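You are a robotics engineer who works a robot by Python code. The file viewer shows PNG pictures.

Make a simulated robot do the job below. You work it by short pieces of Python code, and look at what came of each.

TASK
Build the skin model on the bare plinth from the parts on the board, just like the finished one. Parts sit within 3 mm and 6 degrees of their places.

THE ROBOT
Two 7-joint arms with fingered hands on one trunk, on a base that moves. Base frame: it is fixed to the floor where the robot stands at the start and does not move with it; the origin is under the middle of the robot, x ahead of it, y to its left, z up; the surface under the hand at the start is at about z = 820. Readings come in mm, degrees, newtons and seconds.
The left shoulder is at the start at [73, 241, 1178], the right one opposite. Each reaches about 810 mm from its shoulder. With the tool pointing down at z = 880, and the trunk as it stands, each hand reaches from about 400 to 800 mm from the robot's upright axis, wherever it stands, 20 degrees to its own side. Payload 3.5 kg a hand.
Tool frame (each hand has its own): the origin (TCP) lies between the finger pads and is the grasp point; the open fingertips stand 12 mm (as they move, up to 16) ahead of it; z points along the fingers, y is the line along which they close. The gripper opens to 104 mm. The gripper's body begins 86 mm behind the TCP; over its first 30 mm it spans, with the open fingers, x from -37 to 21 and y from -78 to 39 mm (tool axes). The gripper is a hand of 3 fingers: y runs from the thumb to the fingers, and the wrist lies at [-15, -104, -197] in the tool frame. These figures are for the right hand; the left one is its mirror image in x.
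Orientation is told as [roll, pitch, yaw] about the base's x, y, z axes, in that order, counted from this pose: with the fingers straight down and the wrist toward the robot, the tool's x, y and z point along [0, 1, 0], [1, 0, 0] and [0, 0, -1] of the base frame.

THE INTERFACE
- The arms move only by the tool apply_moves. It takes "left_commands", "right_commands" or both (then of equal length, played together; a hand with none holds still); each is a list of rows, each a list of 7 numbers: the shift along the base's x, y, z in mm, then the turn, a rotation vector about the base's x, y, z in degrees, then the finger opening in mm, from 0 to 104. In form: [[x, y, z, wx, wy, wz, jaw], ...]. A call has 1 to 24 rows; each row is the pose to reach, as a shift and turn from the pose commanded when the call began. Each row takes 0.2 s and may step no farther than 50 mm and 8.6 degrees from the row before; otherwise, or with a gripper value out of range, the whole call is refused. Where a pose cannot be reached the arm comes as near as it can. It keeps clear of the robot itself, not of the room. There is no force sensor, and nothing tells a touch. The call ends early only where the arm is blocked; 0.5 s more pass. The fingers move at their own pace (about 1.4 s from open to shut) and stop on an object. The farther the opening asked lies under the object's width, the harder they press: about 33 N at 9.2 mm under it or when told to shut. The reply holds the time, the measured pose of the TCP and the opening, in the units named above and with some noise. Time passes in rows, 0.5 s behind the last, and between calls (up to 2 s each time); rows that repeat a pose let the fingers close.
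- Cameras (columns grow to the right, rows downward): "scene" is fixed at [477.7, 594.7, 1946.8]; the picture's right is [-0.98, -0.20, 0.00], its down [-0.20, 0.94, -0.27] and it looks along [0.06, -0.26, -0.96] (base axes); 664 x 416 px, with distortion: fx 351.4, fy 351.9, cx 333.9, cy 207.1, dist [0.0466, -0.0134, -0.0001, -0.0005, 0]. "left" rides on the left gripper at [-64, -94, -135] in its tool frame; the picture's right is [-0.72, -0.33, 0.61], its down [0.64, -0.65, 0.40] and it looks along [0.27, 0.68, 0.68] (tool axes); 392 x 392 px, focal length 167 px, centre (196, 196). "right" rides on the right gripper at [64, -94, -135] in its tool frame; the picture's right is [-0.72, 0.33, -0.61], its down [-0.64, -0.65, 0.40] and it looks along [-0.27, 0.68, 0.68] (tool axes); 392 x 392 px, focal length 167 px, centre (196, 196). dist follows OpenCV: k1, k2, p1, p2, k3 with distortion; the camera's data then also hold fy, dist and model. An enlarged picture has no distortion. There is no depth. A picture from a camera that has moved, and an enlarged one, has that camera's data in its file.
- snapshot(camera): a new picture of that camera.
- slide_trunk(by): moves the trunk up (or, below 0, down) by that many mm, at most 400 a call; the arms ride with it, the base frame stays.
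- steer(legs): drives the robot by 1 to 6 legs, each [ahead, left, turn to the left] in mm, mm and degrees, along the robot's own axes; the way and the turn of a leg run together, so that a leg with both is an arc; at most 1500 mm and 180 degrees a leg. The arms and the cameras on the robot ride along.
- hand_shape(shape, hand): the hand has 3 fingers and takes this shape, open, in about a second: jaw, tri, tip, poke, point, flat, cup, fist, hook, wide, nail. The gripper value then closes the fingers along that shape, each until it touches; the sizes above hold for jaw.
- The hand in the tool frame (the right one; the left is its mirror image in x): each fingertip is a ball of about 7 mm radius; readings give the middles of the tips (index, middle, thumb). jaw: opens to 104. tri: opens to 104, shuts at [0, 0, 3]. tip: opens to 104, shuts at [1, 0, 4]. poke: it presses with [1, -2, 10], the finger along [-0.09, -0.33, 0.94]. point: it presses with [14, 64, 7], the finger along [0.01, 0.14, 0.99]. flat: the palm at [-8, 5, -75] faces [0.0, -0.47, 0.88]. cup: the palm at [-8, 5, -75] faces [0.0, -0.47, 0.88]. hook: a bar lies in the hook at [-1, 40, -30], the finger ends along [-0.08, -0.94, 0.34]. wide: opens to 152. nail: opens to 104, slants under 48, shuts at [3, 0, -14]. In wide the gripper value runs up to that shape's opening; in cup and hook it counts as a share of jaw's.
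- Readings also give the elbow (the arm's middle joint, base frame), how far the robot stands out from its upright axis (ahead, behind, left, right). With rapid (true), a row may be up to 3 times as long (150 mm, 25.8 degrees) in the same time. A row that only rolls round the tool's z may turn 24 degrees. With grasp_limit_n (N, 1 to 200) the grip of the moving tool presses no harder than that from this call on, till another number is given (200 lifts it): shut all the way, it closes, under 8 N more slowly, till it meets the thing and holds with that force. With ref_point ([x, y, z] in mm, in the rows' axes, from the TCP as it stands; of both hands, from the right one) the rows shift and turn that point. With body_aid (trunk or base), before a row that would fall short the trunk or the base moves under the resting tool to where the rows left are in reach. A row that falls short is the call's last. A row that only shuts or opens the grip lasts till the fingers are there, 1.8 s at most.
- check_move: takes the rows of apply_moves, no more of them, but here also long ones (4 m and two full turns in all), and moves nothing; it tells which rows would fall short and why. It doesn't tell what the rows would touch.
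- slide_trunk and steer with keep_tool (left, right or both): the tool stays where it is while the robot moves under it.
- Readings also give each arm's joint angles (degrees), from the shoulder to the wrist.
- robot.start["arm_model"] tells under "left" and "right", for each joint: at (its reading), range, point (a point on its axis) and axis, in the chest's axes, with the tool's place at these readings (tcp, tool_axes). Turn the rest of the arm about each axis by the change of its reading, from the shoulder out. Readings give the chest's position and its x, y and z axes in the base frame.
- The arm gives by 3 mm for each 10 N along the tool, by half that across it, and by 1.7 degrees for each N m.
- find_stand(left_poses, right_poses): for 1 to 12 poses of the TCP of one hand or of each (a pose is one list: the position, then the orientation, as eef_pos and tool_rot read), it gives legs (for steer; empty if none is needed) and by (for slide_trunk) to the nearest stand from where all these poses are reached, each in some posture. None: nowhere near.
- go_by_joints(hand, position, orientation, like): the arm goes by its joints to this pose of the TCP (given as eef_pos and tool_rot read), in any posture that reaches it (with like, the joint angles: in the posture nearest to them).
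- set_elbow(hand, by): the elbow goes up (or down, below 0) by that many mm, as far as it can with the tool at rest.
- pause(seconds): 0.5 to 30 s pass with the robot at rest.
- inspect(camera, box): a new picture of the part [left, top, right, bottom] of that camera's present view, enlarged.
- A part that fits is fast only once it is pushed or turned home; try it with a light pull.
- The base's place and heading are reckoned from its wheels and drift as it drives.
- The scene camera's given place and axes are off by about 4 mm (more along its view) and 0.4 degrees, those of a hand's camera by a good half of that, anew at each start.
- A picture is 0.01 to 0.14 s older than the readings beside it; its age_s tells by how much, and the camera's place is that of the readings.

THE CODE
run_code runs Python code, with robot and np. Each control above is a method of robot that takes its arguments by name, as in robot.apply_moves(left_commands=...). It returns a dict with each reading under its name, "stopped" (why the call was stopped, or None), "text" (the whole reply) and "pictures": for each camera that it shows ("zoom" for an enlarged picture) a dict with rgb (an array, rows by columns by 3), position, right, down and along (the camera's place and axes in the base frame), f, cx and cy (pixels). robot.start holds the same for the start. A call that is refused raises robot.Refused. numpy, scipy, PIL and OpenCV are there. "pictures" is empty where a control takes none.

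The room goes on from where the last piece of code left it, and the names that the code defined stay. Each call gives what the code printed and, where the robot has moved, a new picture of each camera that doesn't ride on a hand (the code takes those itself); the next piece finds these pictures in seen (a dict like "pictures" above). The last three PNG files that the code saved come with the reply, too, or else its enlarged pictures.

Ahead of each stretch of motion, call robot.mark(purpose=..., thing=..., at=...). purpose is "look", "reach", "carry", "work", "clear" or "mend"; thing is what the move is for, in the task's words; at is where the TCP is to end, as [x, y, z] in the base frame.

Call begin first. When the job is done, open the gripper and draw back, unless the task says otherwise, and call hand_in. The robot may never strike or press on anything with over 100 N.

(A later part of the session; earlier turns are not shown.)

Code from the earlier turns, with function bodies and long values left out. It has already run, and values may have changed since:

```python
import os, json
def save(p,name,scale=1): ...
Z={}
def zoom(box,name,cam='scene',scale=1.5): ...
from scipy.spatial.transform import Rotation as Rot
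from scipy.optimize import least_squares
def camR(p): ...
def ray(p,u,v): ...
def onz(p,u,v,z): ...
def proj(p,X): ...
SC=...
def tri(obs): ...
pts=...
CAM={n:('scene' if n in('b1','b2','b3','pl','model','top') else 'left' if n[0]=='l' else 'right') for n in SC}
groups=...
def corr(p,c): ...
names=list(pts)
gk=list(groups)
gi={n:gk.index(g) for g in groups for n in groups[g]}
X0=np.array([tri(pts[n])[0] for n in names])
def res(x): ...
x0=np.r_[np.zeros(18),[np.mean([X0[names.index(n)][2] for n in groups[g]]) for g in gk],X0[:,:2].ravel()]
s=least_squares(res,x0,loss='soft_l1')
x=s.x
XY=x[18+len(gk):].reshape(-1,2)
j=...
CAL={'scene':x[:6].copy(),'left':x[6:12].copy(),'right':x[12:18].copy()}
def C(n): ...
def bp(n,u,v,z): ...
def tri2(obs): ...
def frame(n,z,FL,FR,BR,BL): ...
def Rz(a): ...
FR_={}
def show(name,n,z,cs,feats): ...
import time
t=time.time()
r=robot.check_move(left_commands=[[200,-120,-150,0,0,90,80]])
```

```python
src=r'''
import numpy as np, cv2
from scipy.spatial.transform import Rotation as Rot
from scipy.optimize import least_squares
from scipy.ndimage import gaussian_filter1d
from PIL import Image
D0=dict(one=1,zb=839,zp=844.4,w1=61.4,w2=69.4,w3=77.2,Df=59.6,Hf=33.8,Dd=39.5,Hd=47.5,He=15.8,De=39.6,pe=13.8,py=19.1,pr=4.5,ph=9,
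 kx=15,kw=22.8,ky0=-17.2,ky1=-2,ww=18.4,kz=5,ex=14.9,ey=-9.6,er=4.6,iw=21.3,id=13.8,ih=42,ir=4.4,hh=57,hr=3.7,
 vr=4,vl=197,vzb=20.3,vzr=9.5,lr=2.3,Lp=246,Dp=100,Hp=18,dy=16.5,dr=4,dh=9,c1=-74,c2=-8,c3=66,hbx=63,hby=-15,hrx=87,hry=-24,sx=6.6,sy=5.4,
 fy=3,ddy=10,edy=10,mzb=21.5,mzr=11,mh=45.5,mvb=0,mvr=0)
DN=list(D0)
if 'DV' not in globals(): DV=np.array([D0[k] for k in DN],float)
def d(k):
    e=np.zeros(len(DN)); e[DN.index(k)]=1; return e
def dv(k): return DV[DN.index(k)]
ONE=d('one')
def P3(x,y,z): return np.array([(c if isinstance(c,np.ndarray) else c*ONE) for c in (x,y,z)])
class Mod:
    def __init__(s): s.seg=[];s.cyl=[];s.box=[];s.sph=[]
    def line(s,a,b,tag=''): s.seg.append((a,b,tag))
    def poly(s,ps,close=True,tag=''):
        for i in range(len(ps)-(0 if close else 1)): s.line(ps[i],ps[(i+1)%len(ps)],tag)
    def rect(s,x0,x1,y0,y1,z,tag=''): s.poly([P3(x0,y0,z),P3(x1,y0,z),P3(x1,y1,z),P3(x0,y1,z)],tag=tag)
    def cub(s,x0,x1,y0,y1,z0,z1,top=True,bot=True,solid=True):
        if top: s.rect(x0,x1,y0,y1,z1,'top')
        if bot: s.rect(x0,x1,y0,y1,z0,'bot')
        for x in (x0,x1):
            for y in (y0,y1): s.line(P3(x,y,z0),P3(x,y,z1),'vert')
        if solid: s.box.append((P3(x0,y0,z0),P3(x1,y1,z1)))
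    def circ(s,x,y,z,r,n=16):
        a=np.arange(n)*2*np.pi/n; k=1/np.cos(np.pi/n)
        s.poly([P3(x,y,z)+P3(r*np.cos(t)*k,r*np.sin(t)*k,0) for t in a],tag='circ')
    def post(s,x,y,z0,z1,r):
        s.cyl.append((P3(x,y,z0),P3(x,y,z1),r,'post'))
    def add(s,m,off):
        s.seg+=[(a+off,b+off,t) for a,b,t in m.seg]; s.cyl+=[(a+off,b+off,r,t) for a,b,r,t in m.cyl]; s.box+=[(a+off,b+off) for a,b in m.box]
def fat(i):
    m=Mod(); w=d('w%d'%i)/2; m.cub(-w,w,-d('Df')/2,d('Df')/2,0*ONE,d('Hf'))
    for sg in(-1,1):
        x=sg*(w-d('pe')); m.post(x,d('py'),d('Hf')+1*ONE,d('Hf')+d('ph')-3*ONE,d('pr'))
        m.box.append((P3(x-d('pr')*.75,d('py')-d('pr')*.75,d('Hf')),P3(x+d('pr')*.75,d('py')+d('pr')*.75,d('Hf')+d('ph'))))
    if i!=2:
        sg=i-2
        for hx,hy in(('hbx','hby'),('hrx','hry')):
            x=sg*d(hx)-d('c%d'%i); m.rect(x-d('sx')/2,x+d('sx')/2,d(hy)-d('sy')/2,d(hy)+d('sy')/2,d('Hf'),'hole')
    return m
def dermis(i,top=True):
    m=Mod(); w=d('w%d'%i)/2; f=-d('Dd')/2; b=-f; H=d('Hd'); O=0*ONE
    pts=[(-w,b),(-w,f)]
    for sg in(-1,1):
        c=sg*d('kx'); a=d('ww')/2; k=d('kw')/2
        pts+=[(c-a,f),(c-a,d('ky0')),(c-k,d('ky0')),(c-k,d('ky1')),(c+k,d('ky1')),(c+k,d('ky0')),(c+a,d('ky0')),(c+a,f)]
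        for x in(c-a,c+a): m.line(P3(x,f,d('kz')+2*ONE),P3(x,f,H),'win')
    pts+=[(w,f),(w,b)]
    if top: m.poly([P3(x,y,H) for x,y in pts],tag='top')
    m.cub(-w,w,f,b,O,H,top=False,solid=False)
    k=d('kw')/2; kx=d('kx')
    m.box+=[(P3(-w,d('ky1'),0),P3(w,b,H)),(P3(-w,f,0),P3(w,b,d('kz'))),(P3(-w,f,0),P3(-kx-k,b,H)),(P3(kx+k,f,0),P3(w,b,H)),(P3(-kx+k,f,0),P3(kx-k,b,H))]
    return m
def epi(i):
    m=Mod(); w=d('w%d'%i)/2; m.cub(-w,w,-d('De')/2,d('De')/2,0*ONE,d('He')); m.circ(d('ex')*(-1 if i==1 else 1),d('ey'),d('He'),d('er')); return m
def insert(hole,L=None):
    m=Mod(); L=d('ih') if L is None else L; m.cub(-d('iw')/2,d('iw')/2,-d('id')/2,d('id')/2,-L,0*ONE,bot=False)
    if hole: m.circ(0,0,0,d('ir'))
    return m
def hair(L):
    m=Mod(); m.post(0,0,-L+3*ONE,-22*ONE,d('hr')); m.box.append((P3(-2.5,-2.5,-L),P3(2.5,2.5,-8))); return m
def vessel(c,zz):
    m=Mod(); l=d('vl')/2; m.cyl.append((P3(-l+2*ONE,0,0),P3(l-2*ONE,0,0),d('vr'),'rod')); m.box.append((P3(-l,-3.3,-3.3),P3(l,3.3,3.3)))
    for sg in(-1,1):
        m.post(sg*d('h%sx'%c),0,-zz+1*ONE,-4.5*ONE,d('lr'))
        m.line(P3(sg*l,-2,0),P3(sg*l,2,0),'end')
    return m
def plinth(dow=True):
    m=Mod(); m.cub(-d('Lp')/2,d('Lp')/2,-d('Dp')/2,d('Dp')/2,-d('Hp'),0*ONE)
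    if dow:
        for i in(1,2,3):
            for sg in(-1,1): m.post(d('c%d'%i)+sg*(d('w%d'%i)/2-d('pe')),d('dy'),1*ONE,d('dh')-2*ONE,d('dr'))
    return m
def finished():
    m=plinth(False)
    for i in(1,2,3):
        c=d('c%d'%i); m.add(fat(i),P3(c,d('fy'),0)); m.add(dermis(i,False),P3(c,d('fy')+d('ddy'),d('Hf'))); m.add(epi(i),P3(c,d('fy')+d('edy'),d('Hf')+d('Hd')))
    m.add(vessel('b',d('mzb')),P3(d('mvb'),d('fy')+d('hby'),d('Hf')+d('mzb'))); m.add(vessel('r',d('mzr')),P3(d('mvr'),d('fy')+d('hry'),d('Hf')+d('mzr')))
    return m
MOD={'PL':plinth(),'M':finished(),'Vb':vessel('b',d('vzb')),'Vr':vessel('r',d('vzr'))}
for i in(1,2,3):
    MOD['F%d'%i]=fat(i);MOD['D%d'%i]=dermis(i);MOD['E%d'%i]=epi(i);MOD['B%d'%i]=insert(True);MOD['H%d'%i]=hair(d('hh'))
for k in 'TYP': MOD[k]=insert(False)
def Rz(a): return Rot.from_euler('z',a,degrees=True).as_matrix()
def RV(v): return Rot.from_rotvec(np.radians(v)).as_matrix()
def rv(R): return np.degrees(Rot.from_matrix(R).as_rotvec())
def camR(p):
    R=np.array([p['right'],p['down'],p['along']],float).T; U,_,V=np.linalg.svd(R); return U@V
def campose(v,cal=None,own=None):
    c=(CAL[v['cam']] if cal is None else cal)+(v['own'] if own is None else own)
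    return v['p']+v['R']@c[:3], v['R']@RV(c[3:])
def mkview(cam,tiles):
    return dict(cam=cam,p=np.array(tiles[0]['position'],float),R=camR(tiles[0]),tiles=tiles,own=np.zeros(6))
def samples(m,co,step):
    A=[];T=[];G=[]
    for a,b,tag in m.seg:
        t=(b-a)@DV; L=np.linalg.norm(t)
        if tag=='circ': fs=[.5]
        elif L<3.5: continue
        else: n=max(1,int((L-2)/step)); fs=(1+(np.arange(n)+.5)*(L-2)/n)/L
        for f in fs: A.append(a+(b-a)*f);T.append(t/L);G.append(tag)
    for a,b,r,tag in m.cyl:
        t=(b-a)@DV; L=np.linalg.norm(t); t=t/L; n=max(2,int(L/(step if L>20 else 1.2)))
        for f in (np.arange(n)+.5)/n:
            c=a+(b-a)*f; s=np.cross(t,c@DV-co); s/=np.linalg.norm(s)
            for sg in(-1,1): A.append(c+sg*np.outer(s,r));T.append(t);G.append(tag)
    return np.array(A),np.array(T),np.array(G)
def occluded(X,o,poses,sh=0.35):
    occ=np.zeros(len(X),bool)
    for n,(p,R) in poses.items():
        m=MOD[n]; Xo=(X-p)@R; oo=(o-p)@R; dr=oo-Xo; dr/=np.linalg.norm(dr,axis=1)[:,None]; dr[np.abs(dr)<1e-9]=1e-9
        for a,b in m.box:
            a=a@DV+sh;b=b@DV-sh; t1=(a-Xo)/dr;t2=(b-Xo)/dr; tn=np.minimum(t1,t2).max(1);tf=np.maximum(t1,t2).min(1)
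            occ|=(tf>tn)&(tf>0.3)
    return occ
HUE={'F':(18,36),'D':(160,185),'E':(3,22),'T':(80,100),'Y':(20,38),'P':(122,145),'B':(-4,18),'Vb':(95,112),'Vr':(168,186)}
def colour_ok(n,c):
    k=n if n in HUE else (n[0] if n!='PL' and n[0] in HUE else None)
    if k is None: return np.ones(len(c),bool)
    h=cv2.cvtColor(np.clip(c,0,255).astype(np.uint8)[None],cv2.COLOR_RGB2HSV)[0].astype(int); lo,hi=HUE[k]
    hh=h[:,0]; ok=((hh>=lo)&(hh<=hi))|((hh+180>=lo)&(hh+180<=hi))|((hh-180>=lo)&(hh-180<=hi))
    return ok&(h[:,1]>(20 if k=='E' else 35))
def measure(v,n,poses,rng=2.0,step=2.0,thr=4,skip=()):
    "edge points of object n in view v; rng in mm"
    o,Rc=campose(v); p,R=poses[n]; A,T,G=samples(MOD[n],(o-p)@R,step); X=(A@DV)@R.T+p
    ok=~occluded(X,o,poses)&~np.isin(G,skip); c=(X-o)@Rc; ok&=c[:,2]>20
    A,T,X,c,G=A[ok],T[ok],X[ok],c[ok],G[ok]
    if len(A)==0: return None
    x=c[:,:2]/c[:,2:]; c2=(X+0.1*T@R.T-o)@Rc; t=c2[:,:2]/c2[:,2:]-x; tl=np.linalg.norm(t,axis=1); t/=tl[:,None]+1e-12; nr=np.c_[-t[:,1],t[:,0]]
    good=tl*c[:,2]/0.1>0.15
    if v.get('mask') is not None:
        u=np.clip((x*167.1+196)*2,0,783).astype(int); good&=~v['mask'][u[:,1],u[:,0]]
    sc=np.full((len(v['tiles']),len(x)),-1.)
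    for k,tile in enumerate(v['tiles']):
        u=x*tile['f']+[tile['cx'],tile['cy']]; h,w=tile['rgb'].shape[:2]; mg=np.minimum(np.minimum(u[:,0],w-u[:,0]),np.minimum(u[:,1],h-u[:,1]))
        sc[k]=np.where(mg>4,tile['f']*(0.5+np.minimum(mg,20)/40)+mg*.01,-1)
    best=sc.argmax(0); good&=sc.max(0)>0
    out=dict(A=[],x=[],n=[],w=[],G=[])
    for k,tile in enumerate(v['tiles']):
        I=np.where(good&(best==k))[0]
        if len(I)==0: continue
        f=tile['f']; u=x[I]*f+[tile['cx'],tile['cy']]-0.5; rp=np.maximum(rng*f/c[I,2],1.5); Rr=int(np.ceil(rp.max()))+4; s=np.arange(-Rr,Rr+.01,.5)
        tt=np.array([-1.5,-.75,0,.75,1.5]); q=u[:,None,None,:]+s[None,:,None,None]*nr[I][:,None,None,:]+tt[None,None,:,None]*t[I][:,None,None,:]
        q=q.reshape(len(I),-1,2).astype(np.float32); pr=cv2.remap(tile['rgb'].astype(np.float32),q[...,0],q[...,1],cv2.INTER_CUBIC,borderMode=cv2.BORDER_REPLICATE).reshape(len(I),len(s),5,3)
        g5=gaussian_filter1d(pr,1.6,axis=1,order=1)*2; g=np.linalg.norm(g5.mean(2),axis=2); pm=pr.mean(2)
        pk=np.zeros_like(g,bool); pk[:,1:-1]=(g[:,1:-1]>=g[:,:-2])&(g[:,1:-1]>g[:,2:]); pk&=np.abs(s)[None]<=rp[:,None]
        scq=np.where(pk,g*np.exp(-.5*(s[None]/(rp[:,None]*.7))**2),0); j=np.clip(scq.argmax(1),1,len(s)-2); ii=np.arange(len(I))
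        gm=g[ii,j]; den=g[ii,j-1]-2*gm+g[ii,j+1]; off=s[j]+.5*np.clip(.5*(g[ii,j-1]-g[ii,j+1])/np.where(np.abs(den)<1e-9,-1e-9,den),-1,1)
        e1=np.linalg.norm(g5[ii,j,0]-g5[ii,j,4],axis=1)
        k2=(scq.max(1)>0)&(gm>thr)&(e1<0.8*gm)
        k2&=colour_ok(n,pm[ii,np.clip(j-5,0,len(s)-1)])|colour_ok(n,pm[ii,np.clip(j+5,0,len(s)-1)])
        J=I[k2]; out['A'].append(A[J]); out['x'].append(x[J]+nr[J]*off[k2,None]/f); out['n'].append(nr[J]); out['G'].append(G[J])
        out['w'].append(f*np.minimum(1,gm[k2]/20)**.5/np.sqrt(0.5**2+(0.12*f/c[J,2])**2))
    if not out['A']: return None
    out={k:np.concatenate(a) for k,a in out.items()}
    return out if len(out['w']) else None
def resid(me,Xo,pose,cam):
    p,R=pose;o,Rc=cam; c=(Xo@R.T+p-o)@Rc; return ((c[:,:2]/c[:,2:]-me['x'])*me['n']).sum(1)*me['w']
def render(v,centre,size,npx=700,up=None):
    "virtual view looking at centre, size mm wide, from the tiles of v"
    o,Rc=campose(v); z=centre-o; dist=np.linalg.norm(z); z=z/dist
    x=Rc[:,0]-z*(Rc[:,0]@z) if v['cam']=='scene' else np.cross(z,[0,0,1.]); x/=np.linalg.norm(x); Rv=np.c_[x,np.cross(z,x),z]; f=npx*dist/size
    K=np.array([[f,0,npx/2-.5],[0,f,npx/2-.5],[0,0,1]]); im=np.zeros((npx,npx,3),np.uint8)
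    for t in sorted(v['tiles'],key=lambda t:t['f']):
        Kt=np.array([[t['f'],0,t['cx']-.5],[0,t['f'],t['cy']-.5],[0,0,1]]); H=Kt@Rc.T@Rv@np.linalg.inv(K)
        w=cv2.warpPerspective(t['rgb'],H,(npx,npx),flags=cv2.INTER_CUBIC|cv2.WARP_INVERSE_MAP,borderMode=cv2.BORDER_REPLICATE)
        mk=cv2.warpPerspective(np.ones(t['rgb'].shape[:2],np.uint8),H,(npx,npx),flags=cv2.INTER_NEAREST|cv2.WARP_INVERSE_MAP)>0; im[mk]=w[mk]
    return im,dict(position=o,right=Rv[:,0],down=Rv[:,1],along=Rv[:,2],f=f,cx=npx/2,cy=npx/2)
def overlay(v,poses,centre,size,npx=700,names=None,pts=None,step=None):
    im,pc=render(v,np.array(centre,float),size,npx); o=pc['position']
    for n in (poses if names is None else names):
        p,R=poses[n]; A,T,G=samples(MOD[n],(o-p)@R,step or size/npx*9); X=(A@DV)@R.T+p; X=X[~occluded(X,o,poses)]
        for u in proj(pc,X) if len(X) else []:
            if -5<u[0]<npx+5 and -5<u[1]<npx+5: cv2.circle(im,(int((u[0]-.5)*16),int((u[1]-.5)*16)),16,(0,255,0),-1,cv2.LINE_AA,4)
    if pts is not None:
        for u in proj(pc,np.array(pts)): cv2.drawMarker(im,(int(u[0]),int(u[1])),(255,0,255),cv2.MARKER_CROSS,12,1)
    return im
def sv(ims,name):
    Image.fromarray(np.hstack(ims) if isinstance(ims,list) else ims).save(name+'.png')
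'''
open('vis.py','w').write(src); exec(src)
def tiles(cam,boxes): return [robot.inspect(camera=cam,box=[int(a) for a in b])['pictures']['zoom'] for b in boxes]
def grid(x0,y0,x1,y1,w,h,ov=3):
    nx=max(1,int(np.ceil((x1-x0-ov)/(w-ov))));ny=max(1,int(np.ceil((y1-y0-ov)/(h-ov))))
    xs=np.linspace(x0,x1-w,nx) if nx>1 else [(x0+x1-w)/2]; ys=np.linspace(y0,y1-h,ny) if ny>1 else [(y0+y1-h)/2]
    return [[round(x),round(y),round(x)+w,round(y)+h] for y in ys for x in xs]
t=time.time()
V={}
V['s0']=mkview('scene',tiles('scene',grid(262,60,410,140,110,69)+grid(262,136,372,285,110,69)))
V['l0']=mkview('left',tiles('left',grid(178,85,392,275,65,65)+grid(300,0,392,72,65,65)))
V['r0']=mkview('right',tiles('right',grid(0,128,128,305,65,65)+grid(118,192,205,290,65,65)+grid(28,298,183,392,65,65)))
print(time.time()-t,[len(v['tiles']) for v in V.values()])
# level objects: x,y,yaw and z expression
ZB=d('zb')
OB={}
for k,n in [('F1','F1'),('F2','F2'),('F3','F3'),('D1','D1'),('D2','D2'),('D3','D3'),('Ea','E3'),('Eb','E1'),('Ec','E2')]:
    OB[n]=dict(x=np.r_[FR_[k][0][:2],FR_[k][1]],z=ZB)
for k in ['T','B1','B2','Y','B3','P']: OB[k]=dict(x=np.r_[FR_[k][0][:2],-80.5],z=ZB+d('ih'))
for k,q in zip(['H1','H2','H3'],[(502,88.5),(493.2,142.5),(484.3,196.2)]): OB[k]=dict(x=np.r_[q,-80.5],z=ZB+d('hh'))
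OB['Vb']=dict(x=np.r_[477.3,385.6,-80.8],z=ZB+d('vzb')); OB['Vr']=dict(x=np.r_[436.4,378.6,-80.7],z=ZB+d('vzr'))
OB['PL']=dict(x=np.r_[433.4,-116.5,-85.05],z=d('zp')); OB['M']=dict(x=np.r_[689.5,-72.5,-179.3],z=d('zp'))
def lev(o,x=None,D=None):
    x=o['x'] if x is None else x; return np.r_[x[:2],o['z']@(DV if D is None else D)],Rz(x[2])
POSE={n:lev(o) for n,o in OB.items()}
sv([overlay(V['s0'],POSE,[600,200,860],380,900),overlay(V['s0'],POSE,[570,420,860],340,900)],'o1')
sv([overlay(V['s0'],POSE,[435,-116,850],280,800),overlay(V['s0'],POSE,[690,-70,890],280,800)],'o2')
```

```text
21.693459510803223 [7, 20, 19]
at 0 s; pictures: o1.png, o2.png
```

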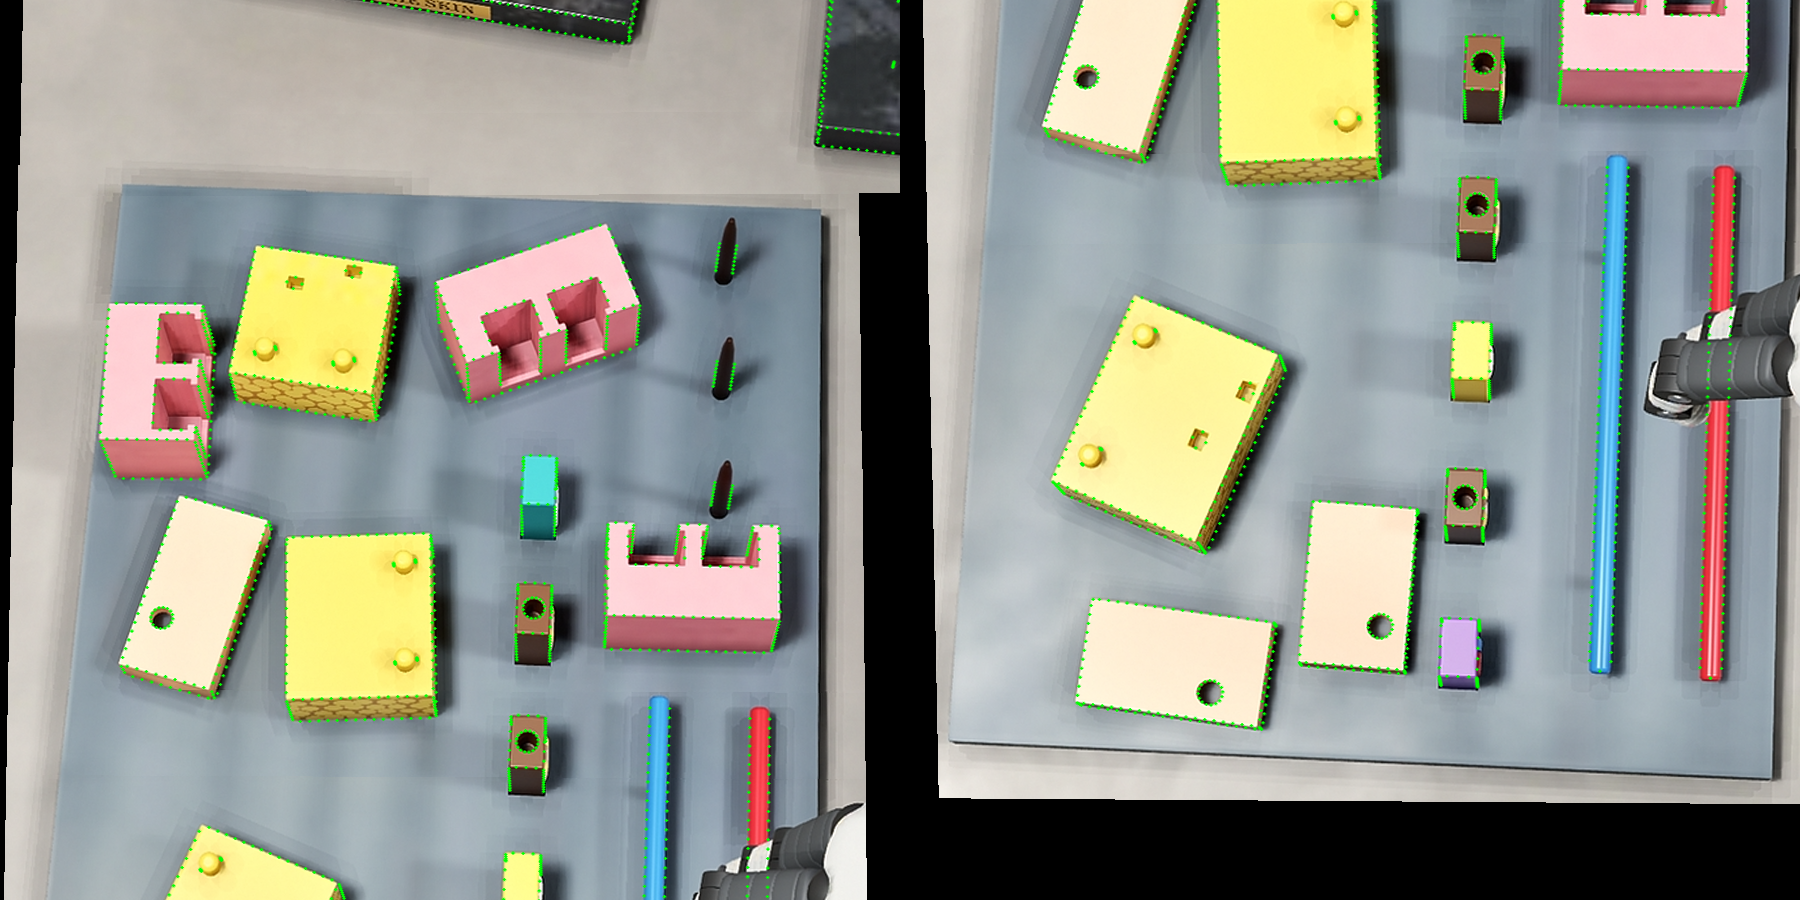

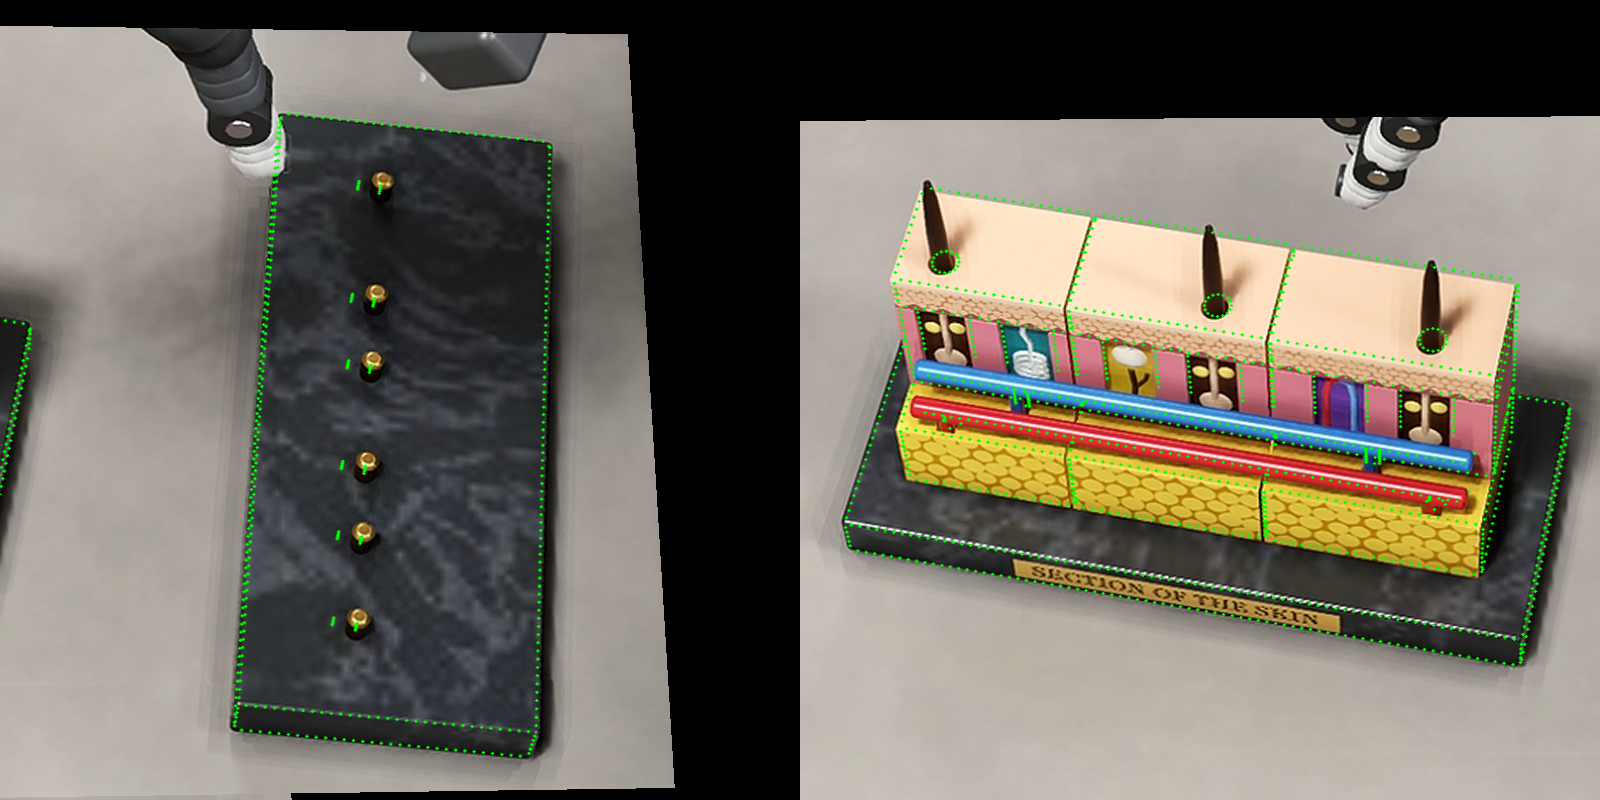

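```python
src2=r'''
def grads(me,pose,cam,D=None):
    p,R=pose;o,Rc=cam; Xo=me['A']@(DV if D is None else D); Xr=Xo@R.T; c=(Xr+p-o)@Rc; x=c[:,:2]/c[:,2:]
    r=((x-me['x'])*me['n']).sum(1)*me['w']; gc=np.c_[me['n'],-(me['n']*x).sum(1)]*(me['w']/c[:,2])[:,None]
    gw=gc@Rc.T
    return r,gw,np.radians(np.cross(Xr,gw)),np.c_[-gc,np.radians(np.cross(gc,c))]
PRI={'scene':np.array([4,4,8,.4,.4,.4]),'left':np.array([2,2,3,.25,.25,.25]),'right':np.array([2,2,3,.25,.25,.25])}
OWN=np.array([.3,.3,.3,.06,.06,.06])
def BA(MEAS,it=5,fixdims=(),wt=0.3,verbose=True,sig=2.):
    global DV
    vk=sorted({m[0] for m in MEAS}); ok=sorted({m[2] for m in MEAS}); nd=len(DN); cams=['scene','left','right']
    iv={k:nd+18+6*i for i,k in enumerate(vk)}; io={k:nd+18+6*len(vk)+3*i for i,k in enumerate(ok)}; N=nd+18+6*len(vk)+3*len(ok)
    Dp=np.array([D0[k] for k in DN],float); sd=np.array([1e-4 if (k=='one' or k in fixdims) else 10 if k in('zb','zp') else sig for k in DN])
    for k in fixdims: Dp[DN.index(k)]=dv(k)
    for _ in range(it):
        H=np.zeros((N,N));g=np.zeros(N);rs=[]
        for k,n,key,me in MEAS:
            v=V[k];o=OB[key];pose=lev(o); r,gw,gr,gc=grads(me,pose,campose(v)); rs.append(r)
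            Jd=np.einsum('ni,nid->nd',gw@pose[1],me['A'])+gw[:,2:]*o['z'][None]
            J=np.c_[Jd,gc,gc,gw[:,:2],gr[:,2]]; ic=nd+6*cams.index(v['cam']); idx=np.r_[np.arange(nd),ic+np.arange(6),iv[k]+np.arange(6),io[key]+np.arange(3)]
            w=wt/(1+r**2)*min(1,150/len(r))**.5; H[np.ix_(idx,idx)]+=J.T@(J*w[:,None]); g[idx]+=J.T@(w*r)
        cur=np.concatenate([DV-Dp]+[CAL[c] for c in cams]+[V[k]['own'] for k in vk]+[np.zeros(3)]*len(ok))
        s=np.concatenate([sd]+[PRI[c] for c in cams]+[V[k].get('sig',OWN if V[k]['cam']!='scene' else OWN*.01) for k in vk]+[np.array([5,5,3.])]*len(ok))
        H+=np.diag(1/s**2); g+=cur/s**2; dx=-np.linalg.solve(H,g)
        DV=DV+dx[:nd]; DV[0]=1
        for i,c in enumerate(cams): CAL[c]=CAL[c]+dx[nd+6*i:nd+6*i+6]
        for k in vk: V[k]['own']=V[k]['own']+dx[iv[k]:iv[k]+6]
        for k in ok: OB[k]['x']=OB[k]['x']+dx[io[k]:io[k]+3]
    r=np.concatenate(rs); sg=np.sqrt(np.diag(np.linalg.inv(H)))
    if verbose:
        print('n',len(r),'mad',1.48*np.median(np.abs(r)))
        for i,c in enumerate(cams): print(c,CAL[c],sg[nd+6*i:nd+6*i+6])
    return sg[:nd]
'''
open('vis2.py','w').write(src2); exec(src2)
DV[DN.index('dy')]=12; D0['dy']=12
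for rng in (2.0,1.5,1.0,0.8):
    POSE={n:lev(o) for n,o in OB.items()}; MEAS=[]
    for k in ['s0','l0','r0']:
        for n in OB:
            me=measure(V[k],n,POSE,rng=rng,step=2.5)
            if me is not None: MEAS.append((k,n,n,me))
    sg=BA(MEAS,fixdims=('c2',),verbose=rng<.9)
print({k:(round(float(a),2),round(float(b),2)) for k,a,b in zip(DN,DV,sg)})
for n,o in OB.items(): print(n,o['x'])
POSE={n:lev(o) for n,o in OB.items()}
sv([overlay(V['l0'],POSE,[620,180,860],300,900),overlay(V['l0'],POSE,[700,-50,890],240,900)],'o1')
sv([overlay(V['r0'],POSE,[435,-116,850],260,900),overlay(V['r0'],POSE,[690,-70,890],220,900)],'o2')
```

```text
n 9256 mad 0.5443365872500168
scene [-1.82 -1.1  12.41 -0.33  0.62  0.15] [1.31 1.19 2.82 0.04 0.05 0.13]
left [-0.25  1.2  -3.3   0.17 -0.07 -0.04] [1.24 1.16 1.42 0.1  0.08 0.1 ]
right [ 0.42 -0.62  2.19  0.02  0.05 -0.23] [1.27 1.08 1.43 0.1  0.09 0.11]
{'one': (1.0, 0.0), 'zb': (841.05, 1.98), 'zp': (846.65, 1.97), 'w1': (61.09, 0.19), 'w2': (68.98, 0.21), 'w3': (76.89, 0.24), 'Df': (59.17, 0.18), 'Hf': (33.02, 0.11), 'Dd': (39.26, 0.13), 'Hd': (46.86, 0.16), 'He': (15.26, 0.09), 'De': (39.43, 0.13), 'pe': (13.76, 0.08), 'py': (18.83, 0.09), 'pr': (3.83, 0.05), 'ph': (9.0, 2.0), 'kx': (14.81, 0.05), 'kw': (22.78, 0.1), 'ky0': (-17.2, 2.0), 'ky1': (-1.97, 0.05), 'ww': (17.93, 0.09), 'kz': (5.0, 2.0), 'ex': (14.82, 0.09), 'ey': (-9.33, 0.08), 'er': (4.52, 0.05), 'iw': (21.04, 0.09), 'id': (13.55, 0.07), 'ih': (41.73, 0.17), 'ir': (4.15, 0.06), 'hh': (57.0, 2.0), 'hr': (3.27, 0.03), 'vr': (3.92, 0.02), 'vl': (196.48, 0.94), 'vzb': (19.63, 0.17), 'vzr': (9.28, 0.18), 'lr': (2.34, 0.07), 'Lp': (245.7, 0.75), 'Dp': (102.34, 0.31), 'Hp': (18.55, 0.15), 'dy': (11.89, 0.1), 'dr': (3.7, 0.09), 'dh': (9.0, 2.0), 'c1': (-74.08, 0.23), 'c2':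 (-8.0, 0.0), 'c3': (65.77, 0.22), 'hbx': (63.28, 0.2), 'hby': (-12.96, 0.15), 'hrx': (87.12, 0.31), 'hry': (-21.84, 0.16), 'sx': (6.77, 0.25), 'sy': (9.84, 0.4), 'fy': (0.35, 0.09), 'ddy': (12.27, 0.1), 'edy': (10.61, 0.1), 'mzb': (22.37, 0.22), 'mzr': (12.17, 0.21), 'mh': (45.5, 2.0), 'mvb': (0.11, 0.36), 'mvr': (-0.16, 0.61)}
F1 [666.36 158.53   2.62]
F2 [617.71 282.84 103.47]
F3 [ 637.93  423.51 -101.26]
D1 [724.75 200.77 -78.97]
D2 [488.11 240.73  10.61]
D3 [ 574.43  133.54 -148.02]
E3 [689.67 281.52  85.26]
E1 [555.08 468.64 -82.92]
E2 [ 616.61  511.05 -176.14]
T [557.15 213.47 -79.94]
B1 [548.32 268.18 -81.48]
B2 [539.43 322.78 -80.43]
Y [530.27 377.53 -79.25]
B3 [521.61 432.04 -78.2 ]
P [512.7  486.46 -79.84]
H1 [500.52  89.1  -80.49]
H2 [491.59 142.91 -78.31]
H3 [483.05 196.28 -80.5 ]
Vb [476.09 385.47 -80.74]
Vr [435.08 378.82 -80.72]
PL [ 432.14 -114.79  -85.12]
M [ 688.13  -71.99 -179.35]
at 0 s; pictures: o1.png, o2.png
```

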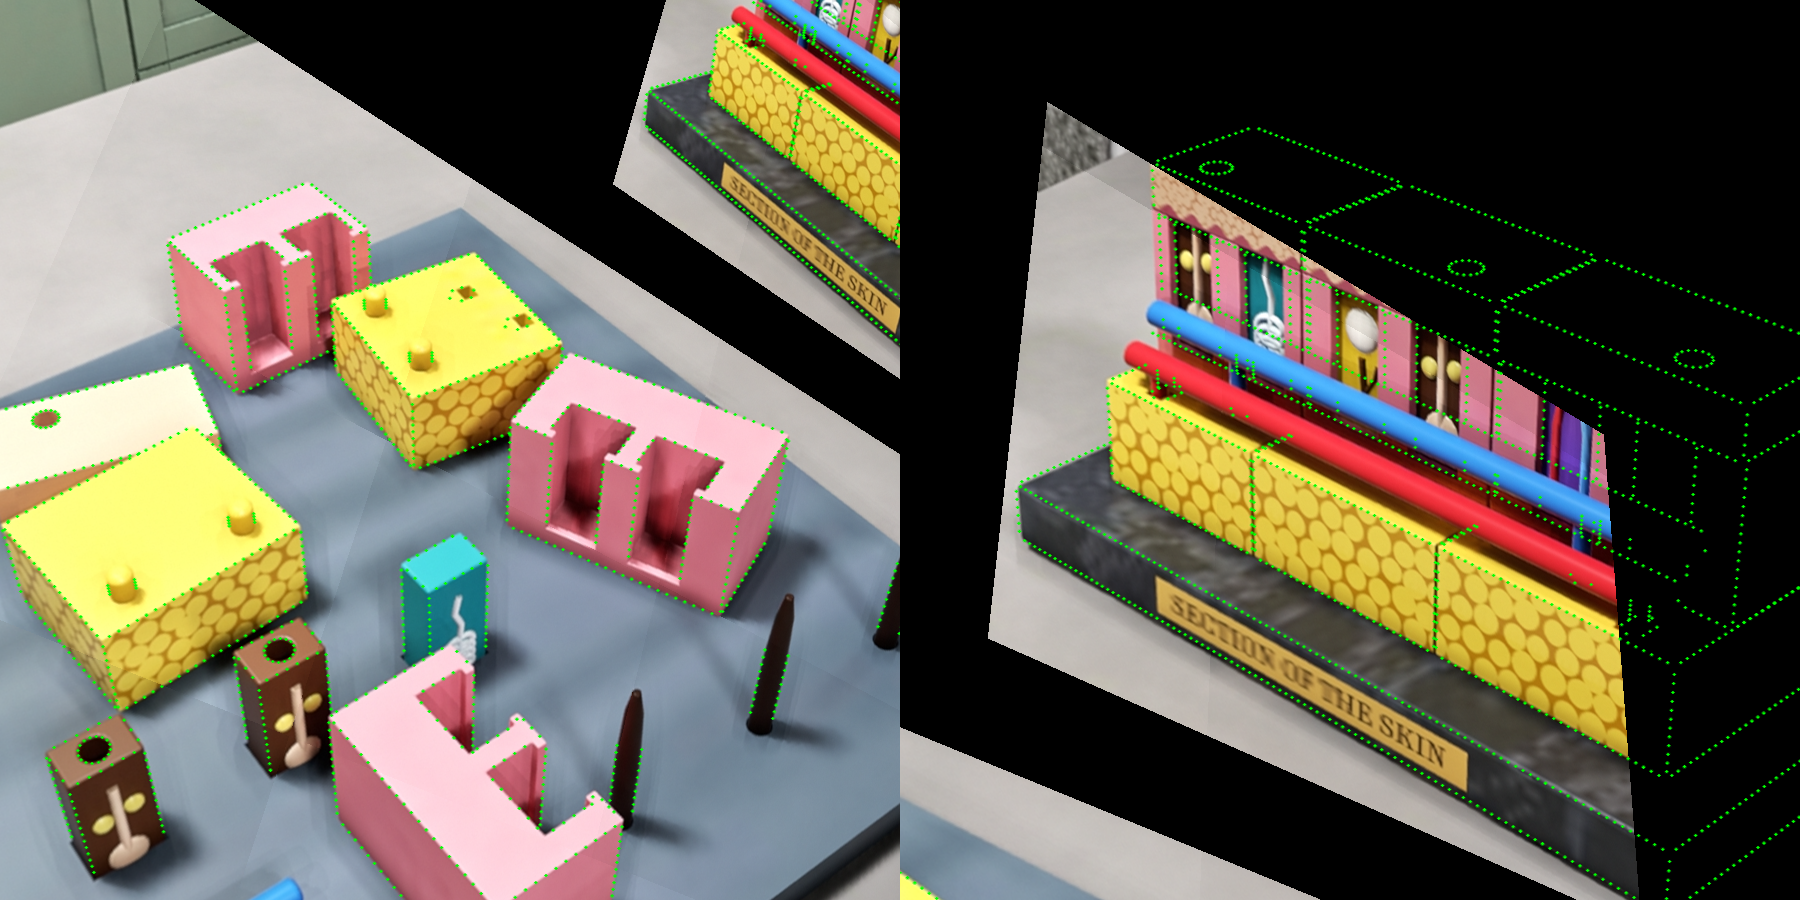

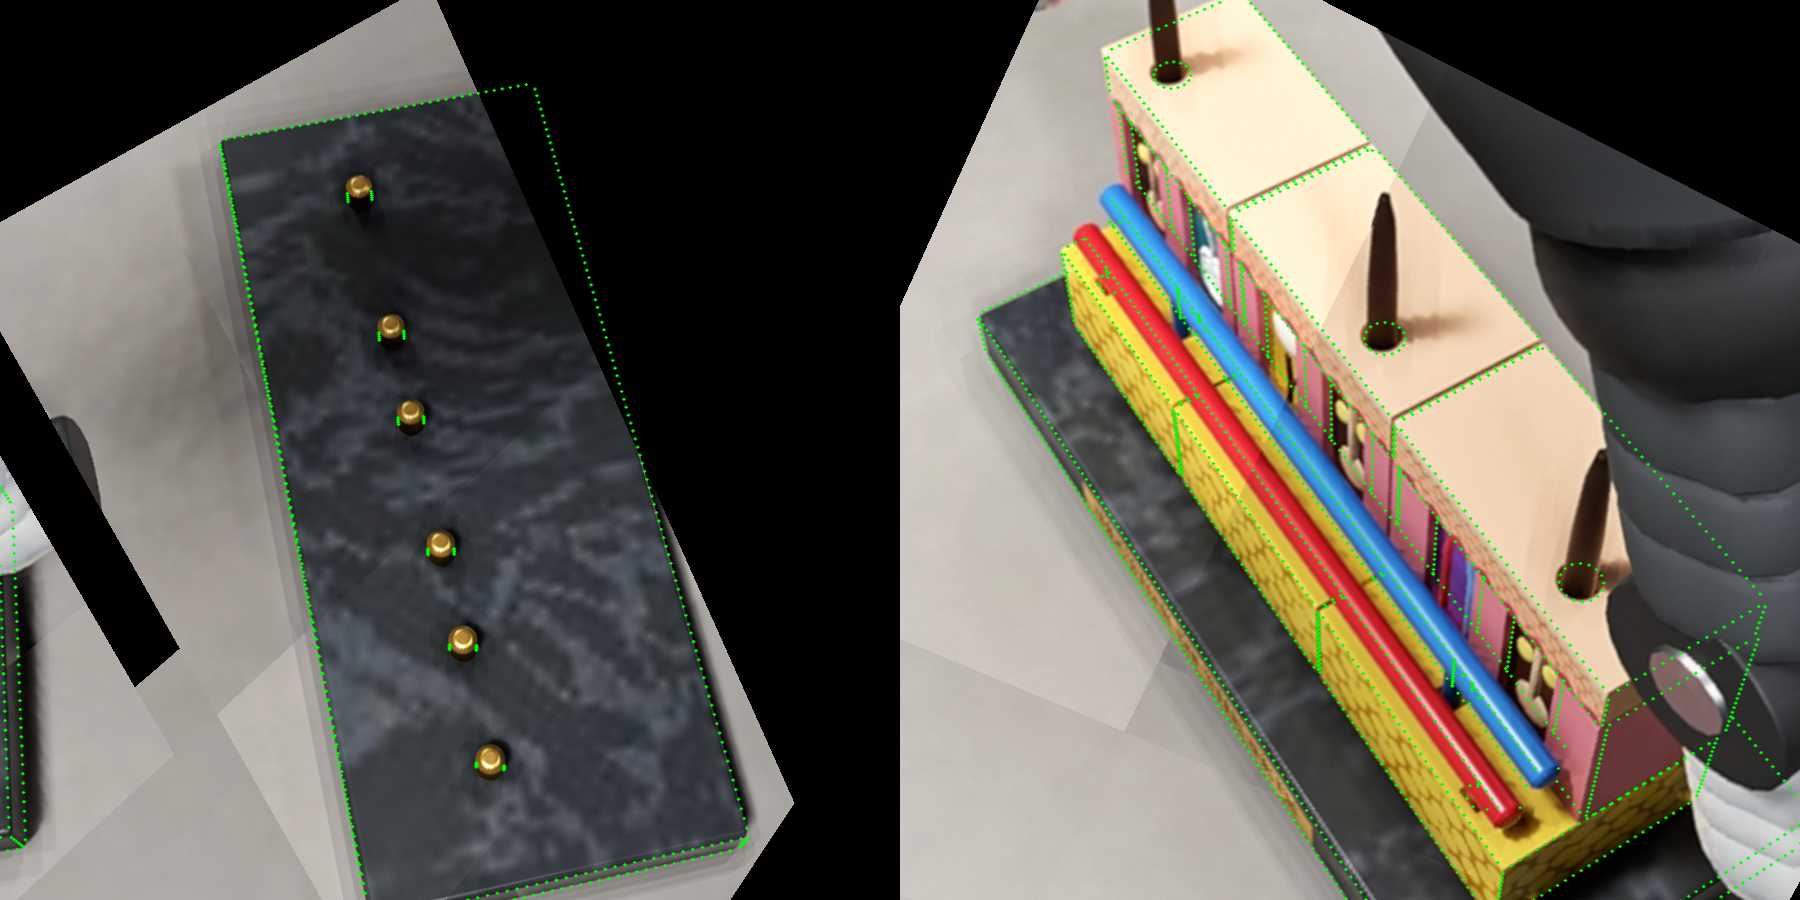

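```python
def setd(**kw):
    for k,a in kw.items(): DV[DN.index(k)]=a; D0[k]=a
setd(fy=0,ddy=10,edy=10,hby=-14.9,hry=-23.8,sy=5.4,sx=6.6,mzb=20,mzr=9.5,Dp=102,pr=3.9)
OB['M']['x'][1]-=1.5
for rng in (2.0,1.5,1.0,0.8):
    POSE={n:lev(o) for n,o in OB.items()}; MEAS=[]
    for k in ['s0','l0','r0']:
        for n in OB:
            me=measure(V[k],n,POSE,rng=rng,step=2.5,skip=('hole',) if n=='M' else ())
            if me is not None: MEAS.append((k,n,n,me))
    sg=BA(MEAS,fixdims=('c2','ddy','edy','hby','hry') if rng>1.2 else ('c2',),verbose=rng<.9)
print({k:round(float(a),2) for k,a in zip(DN,DV)})
POSE={n:lev(o) for n,o in OB.items()}
sv([overlay(V['l0'],POSE,[760,-50,880],130,800),overlay(V['r0'],POSE,[620,-50,880],130,800)],'o1')
sv([overlay(V['s0'],POSE,[740,-60,890],150,800),overlay(V['s0'],POSE,[630,-60,890],150,800)],'o2')
```

```text
n 9645 mad 0.5375231769903006
scene [-2.56 -1.16 12.4  -0.33  0.67  0.11] [1.31 1.19 2.81 0.04 0.05 0.13]
left [-0.15  1.4  -3.53  0.17 -0.05 -0.05] [1.24 1.16 1.42 0.1  0.08 0.1 ]
right [ 0.49 -0.54  2.02  0.    0.05 -0.26] [1.27 1.08 1.43 0.1  0.09 0.11]
{'one': 1.0, 'zb': 840.98, 'zp': 847.1, 'w1': 61.07, 'w2': 68.97, 'w3': 76.89, 'Df': 59.17, 'Hf': 33.04, 'Dd': 39.26, 'Hd': 46.9, 'He': 15.25, 'De': 39.43, 'pe': 13.75, 'py': 18.83, 'pr': 3.83, 'ph': 9.0, 'kx': 14.81, 'kw': 22.79, 'ky0': -17.2, 'ky1': -1.97, 'ww': 17.91, 'kz': 5.0, 'ex': 14.8, 'ey': -9.33, 'er': 4.51, 'iw': 21.03, 'id': 13.56, 'ih': 41.75, 'ir': 4.15, 'hh': 57.0, 'hr': 3.27, 'vr': 3.89, 'vl': 197.7, 'vzb': 19.64, 'vzr': 9.4, 'lr': 2.33, 'Lp': 245.69, 'Dp': 102.3, 'Hp': 17.59, 'dy': 11.89, 'dr': 3.68, 'dh': 9.0, 'c1': -74.0, 'c2': -8.0, 'c3': 65.78, 'hbx': 63.26, 'hby': -15.06, 'hrx': 87.02, 'hry': -24.14, 'sx': 6.83, 'sy': 5.53, 'fy': -0.67, 'ddy': 10.02, 'edy':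 10.49, 'mzb': 19.04, 'mzr': 9.29, 'mh': 45.5, 'mvb': -0.66, 'mvr': -0.62}
at 0 s; pictures: o1.png, o2.png
```

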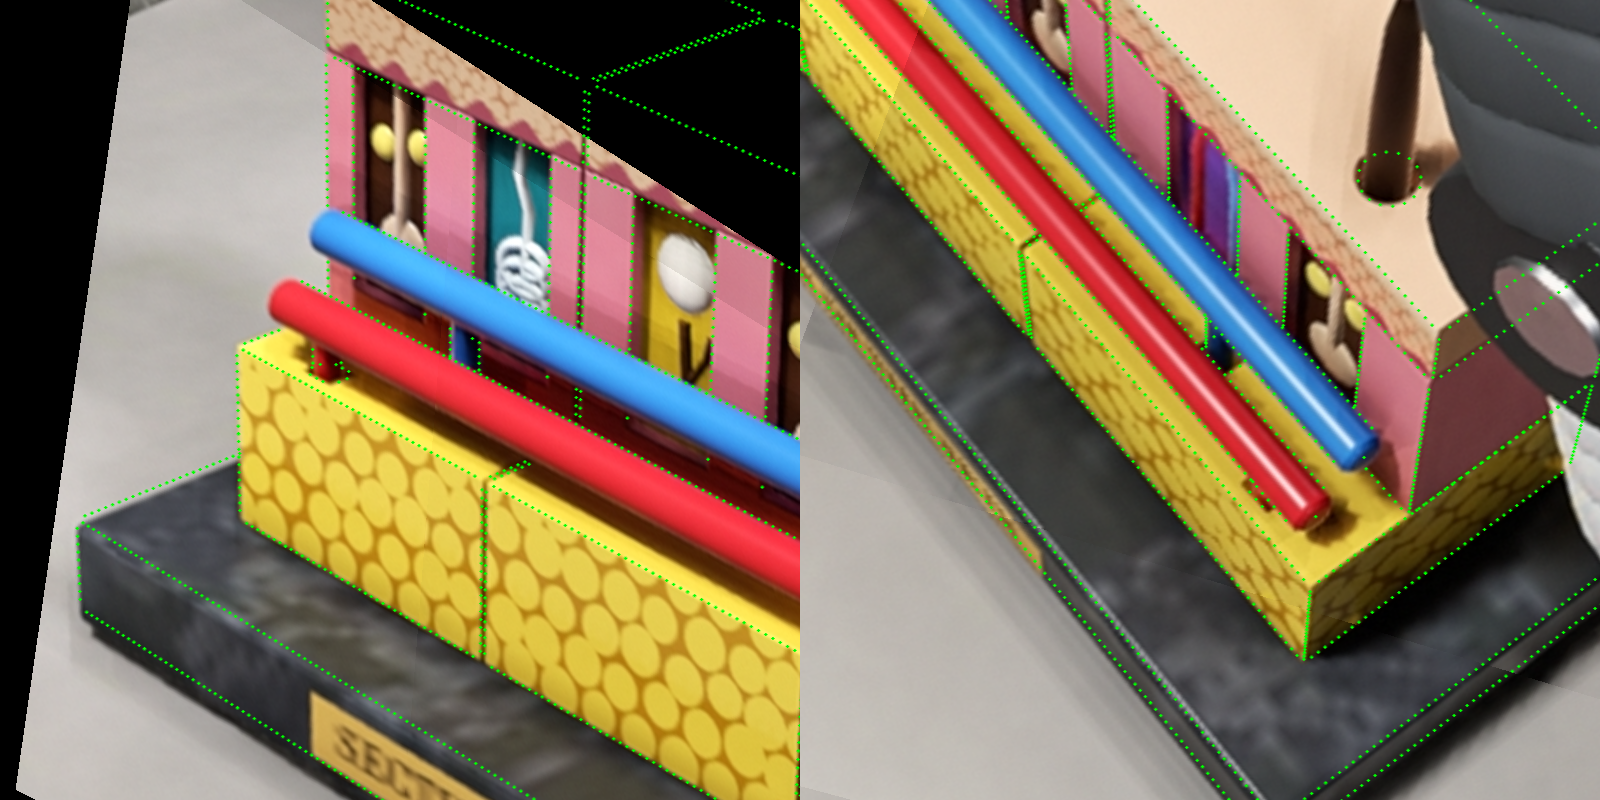

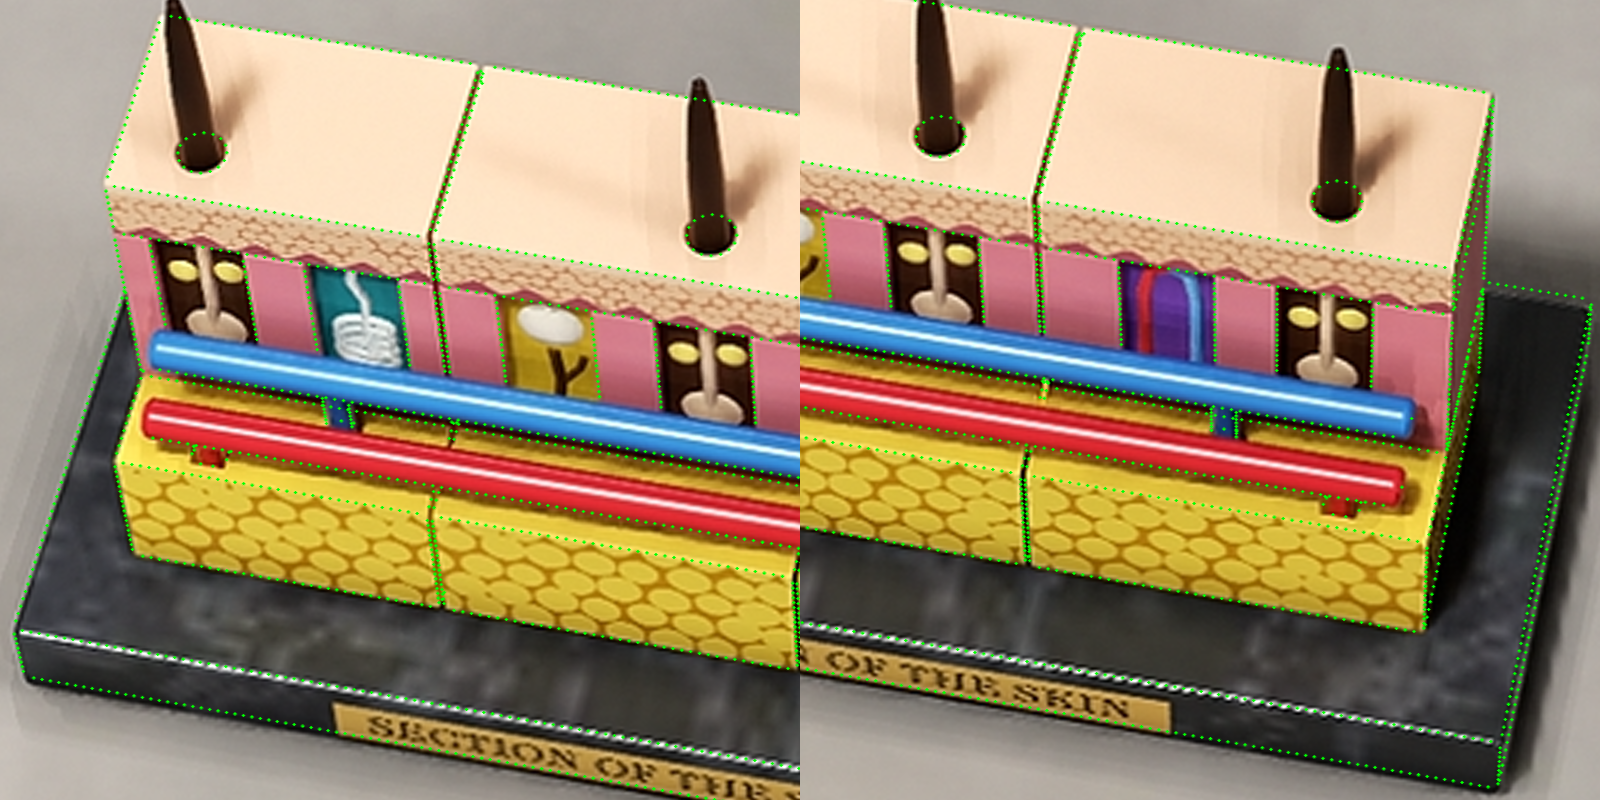

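```python
R0=np.array([[0,1,0],[1,0,0],[0,0,-1.]]).T
def Rtool(rpy): return Rot.from_euler('xyz',rpy,degrees=True).as_matrix()@R0
ST=robot.start
def chk(hand,poses):
    p0=np.array(ST[hand+'_eef_pos']); y0=ST[hand+'_tool_rot'][2]; rows=[]
    for x,y,z,a in poses: rows.append([x-p0[0],y-p0[1],z-p0[2],0,0,a-y0,80])
    t=robot.check_move(**{hand+'_commands':rows})['text']; return ' | '.join(l for l in t.split('\n') if 'fingertips at' not in l)
def asm(u,v,z=0):
    p,R=lev(OB['PL']); return p+R@np.array([u,v,z])
for n,psi,u,pl in [('F2',103.5,-8,-85.1),('F1',92.6,-74,4.9),('F3',-11.3,66,4.9),('D1',11,-74,4.9),('D2',100.6,-8,4.9),('D3',-58,66,4.9),('E1',7,-74,4.9),('E2',-86,-8,4.9),('E3',85.3,66,-85.1),('P',10,51,4.9),('T',10,-59,4.9),('H1',10,81,4.9),('Vr',9.3,0,4.9)]:
    x,y=OB[n]['x'][:2]; q=asm(u,0)
    print(n,chk('left',[(x,y,960,psi),(x,y,850,psi),(x,y,1000,psi),((x+q[0])/2,(y+q[1])/2,1020,(psi+pl)/2),(q[0],q[1],1020,pl),(q[0],q[1],870,pl)]))
```

```text
F2 every row is in reach
F1 left hand would fall short: row 1, 2, 3, 4, 5, 6 (row 1: the arm is stretched; short by 23.0 mm and 5.0 degrees; another posture of the arm reaches the last pose; with body_aid the robot looks for a place from which the rows are in reach)
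F3 left hand would fall short: row 5, 6 (row 5: the arm would meet the other arm; short by 53.0 mm and 1.0 degrees; another posture of the arm reaches the last pose; with body_aid the robot looks for a place from which the rows are in reach)
D1 every row is in reach
D2 every row is in reach
D3 left hand would fall short: row 5, 6 (row 5: the arm would meet the other arm; short by 41.0 mm and 8.0 degrees; another posture of the arm reaches the last pose; with body_aid the robot looks for a place from which the rows are in reach)
E1 every row is in reach
E2 left hand would fall short: row 1, 2, 3, 4 (row 1: the arm is stretched; short by 59.0 mm and 19.0 degrees; another posture of the arm reaches the last pose; with body_aid the robot looks for a place from which the rows are in reach)
E3 left hand would fall short: row 1, 2, 3 (row 1: the arm is stretched; short by 10.0 mm and 2.0 degrees; another posture of the arm reaches the last pose; with body_aid the robot looks for a place from which the rows are in reach)
P left hand would fall short: row 5 (row 5: the arm would meet the other arm; short by 41.0 mm and 0.0 degrees; another posture of the arm reaches the last pose; with body_aid the robot looks for a place from which the rows are in reach)
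T every row is in reach
H1 left hand would fall short: row 5, 6 (row 5: the arm would meet the other arm; short by 70.0 mm and 1.0 degrees; no clear posture reaches the last pose from here; it does with the base -71.0 mm ahead and -71.0 to the left; it does with the tool turned by [-10.0, -11.0, 0.0] degrees about the base axes; with body_aid the robot looks for a place from which the rows are in reach)
Vr every row is in reach
at 0 s; pictures: scene
```

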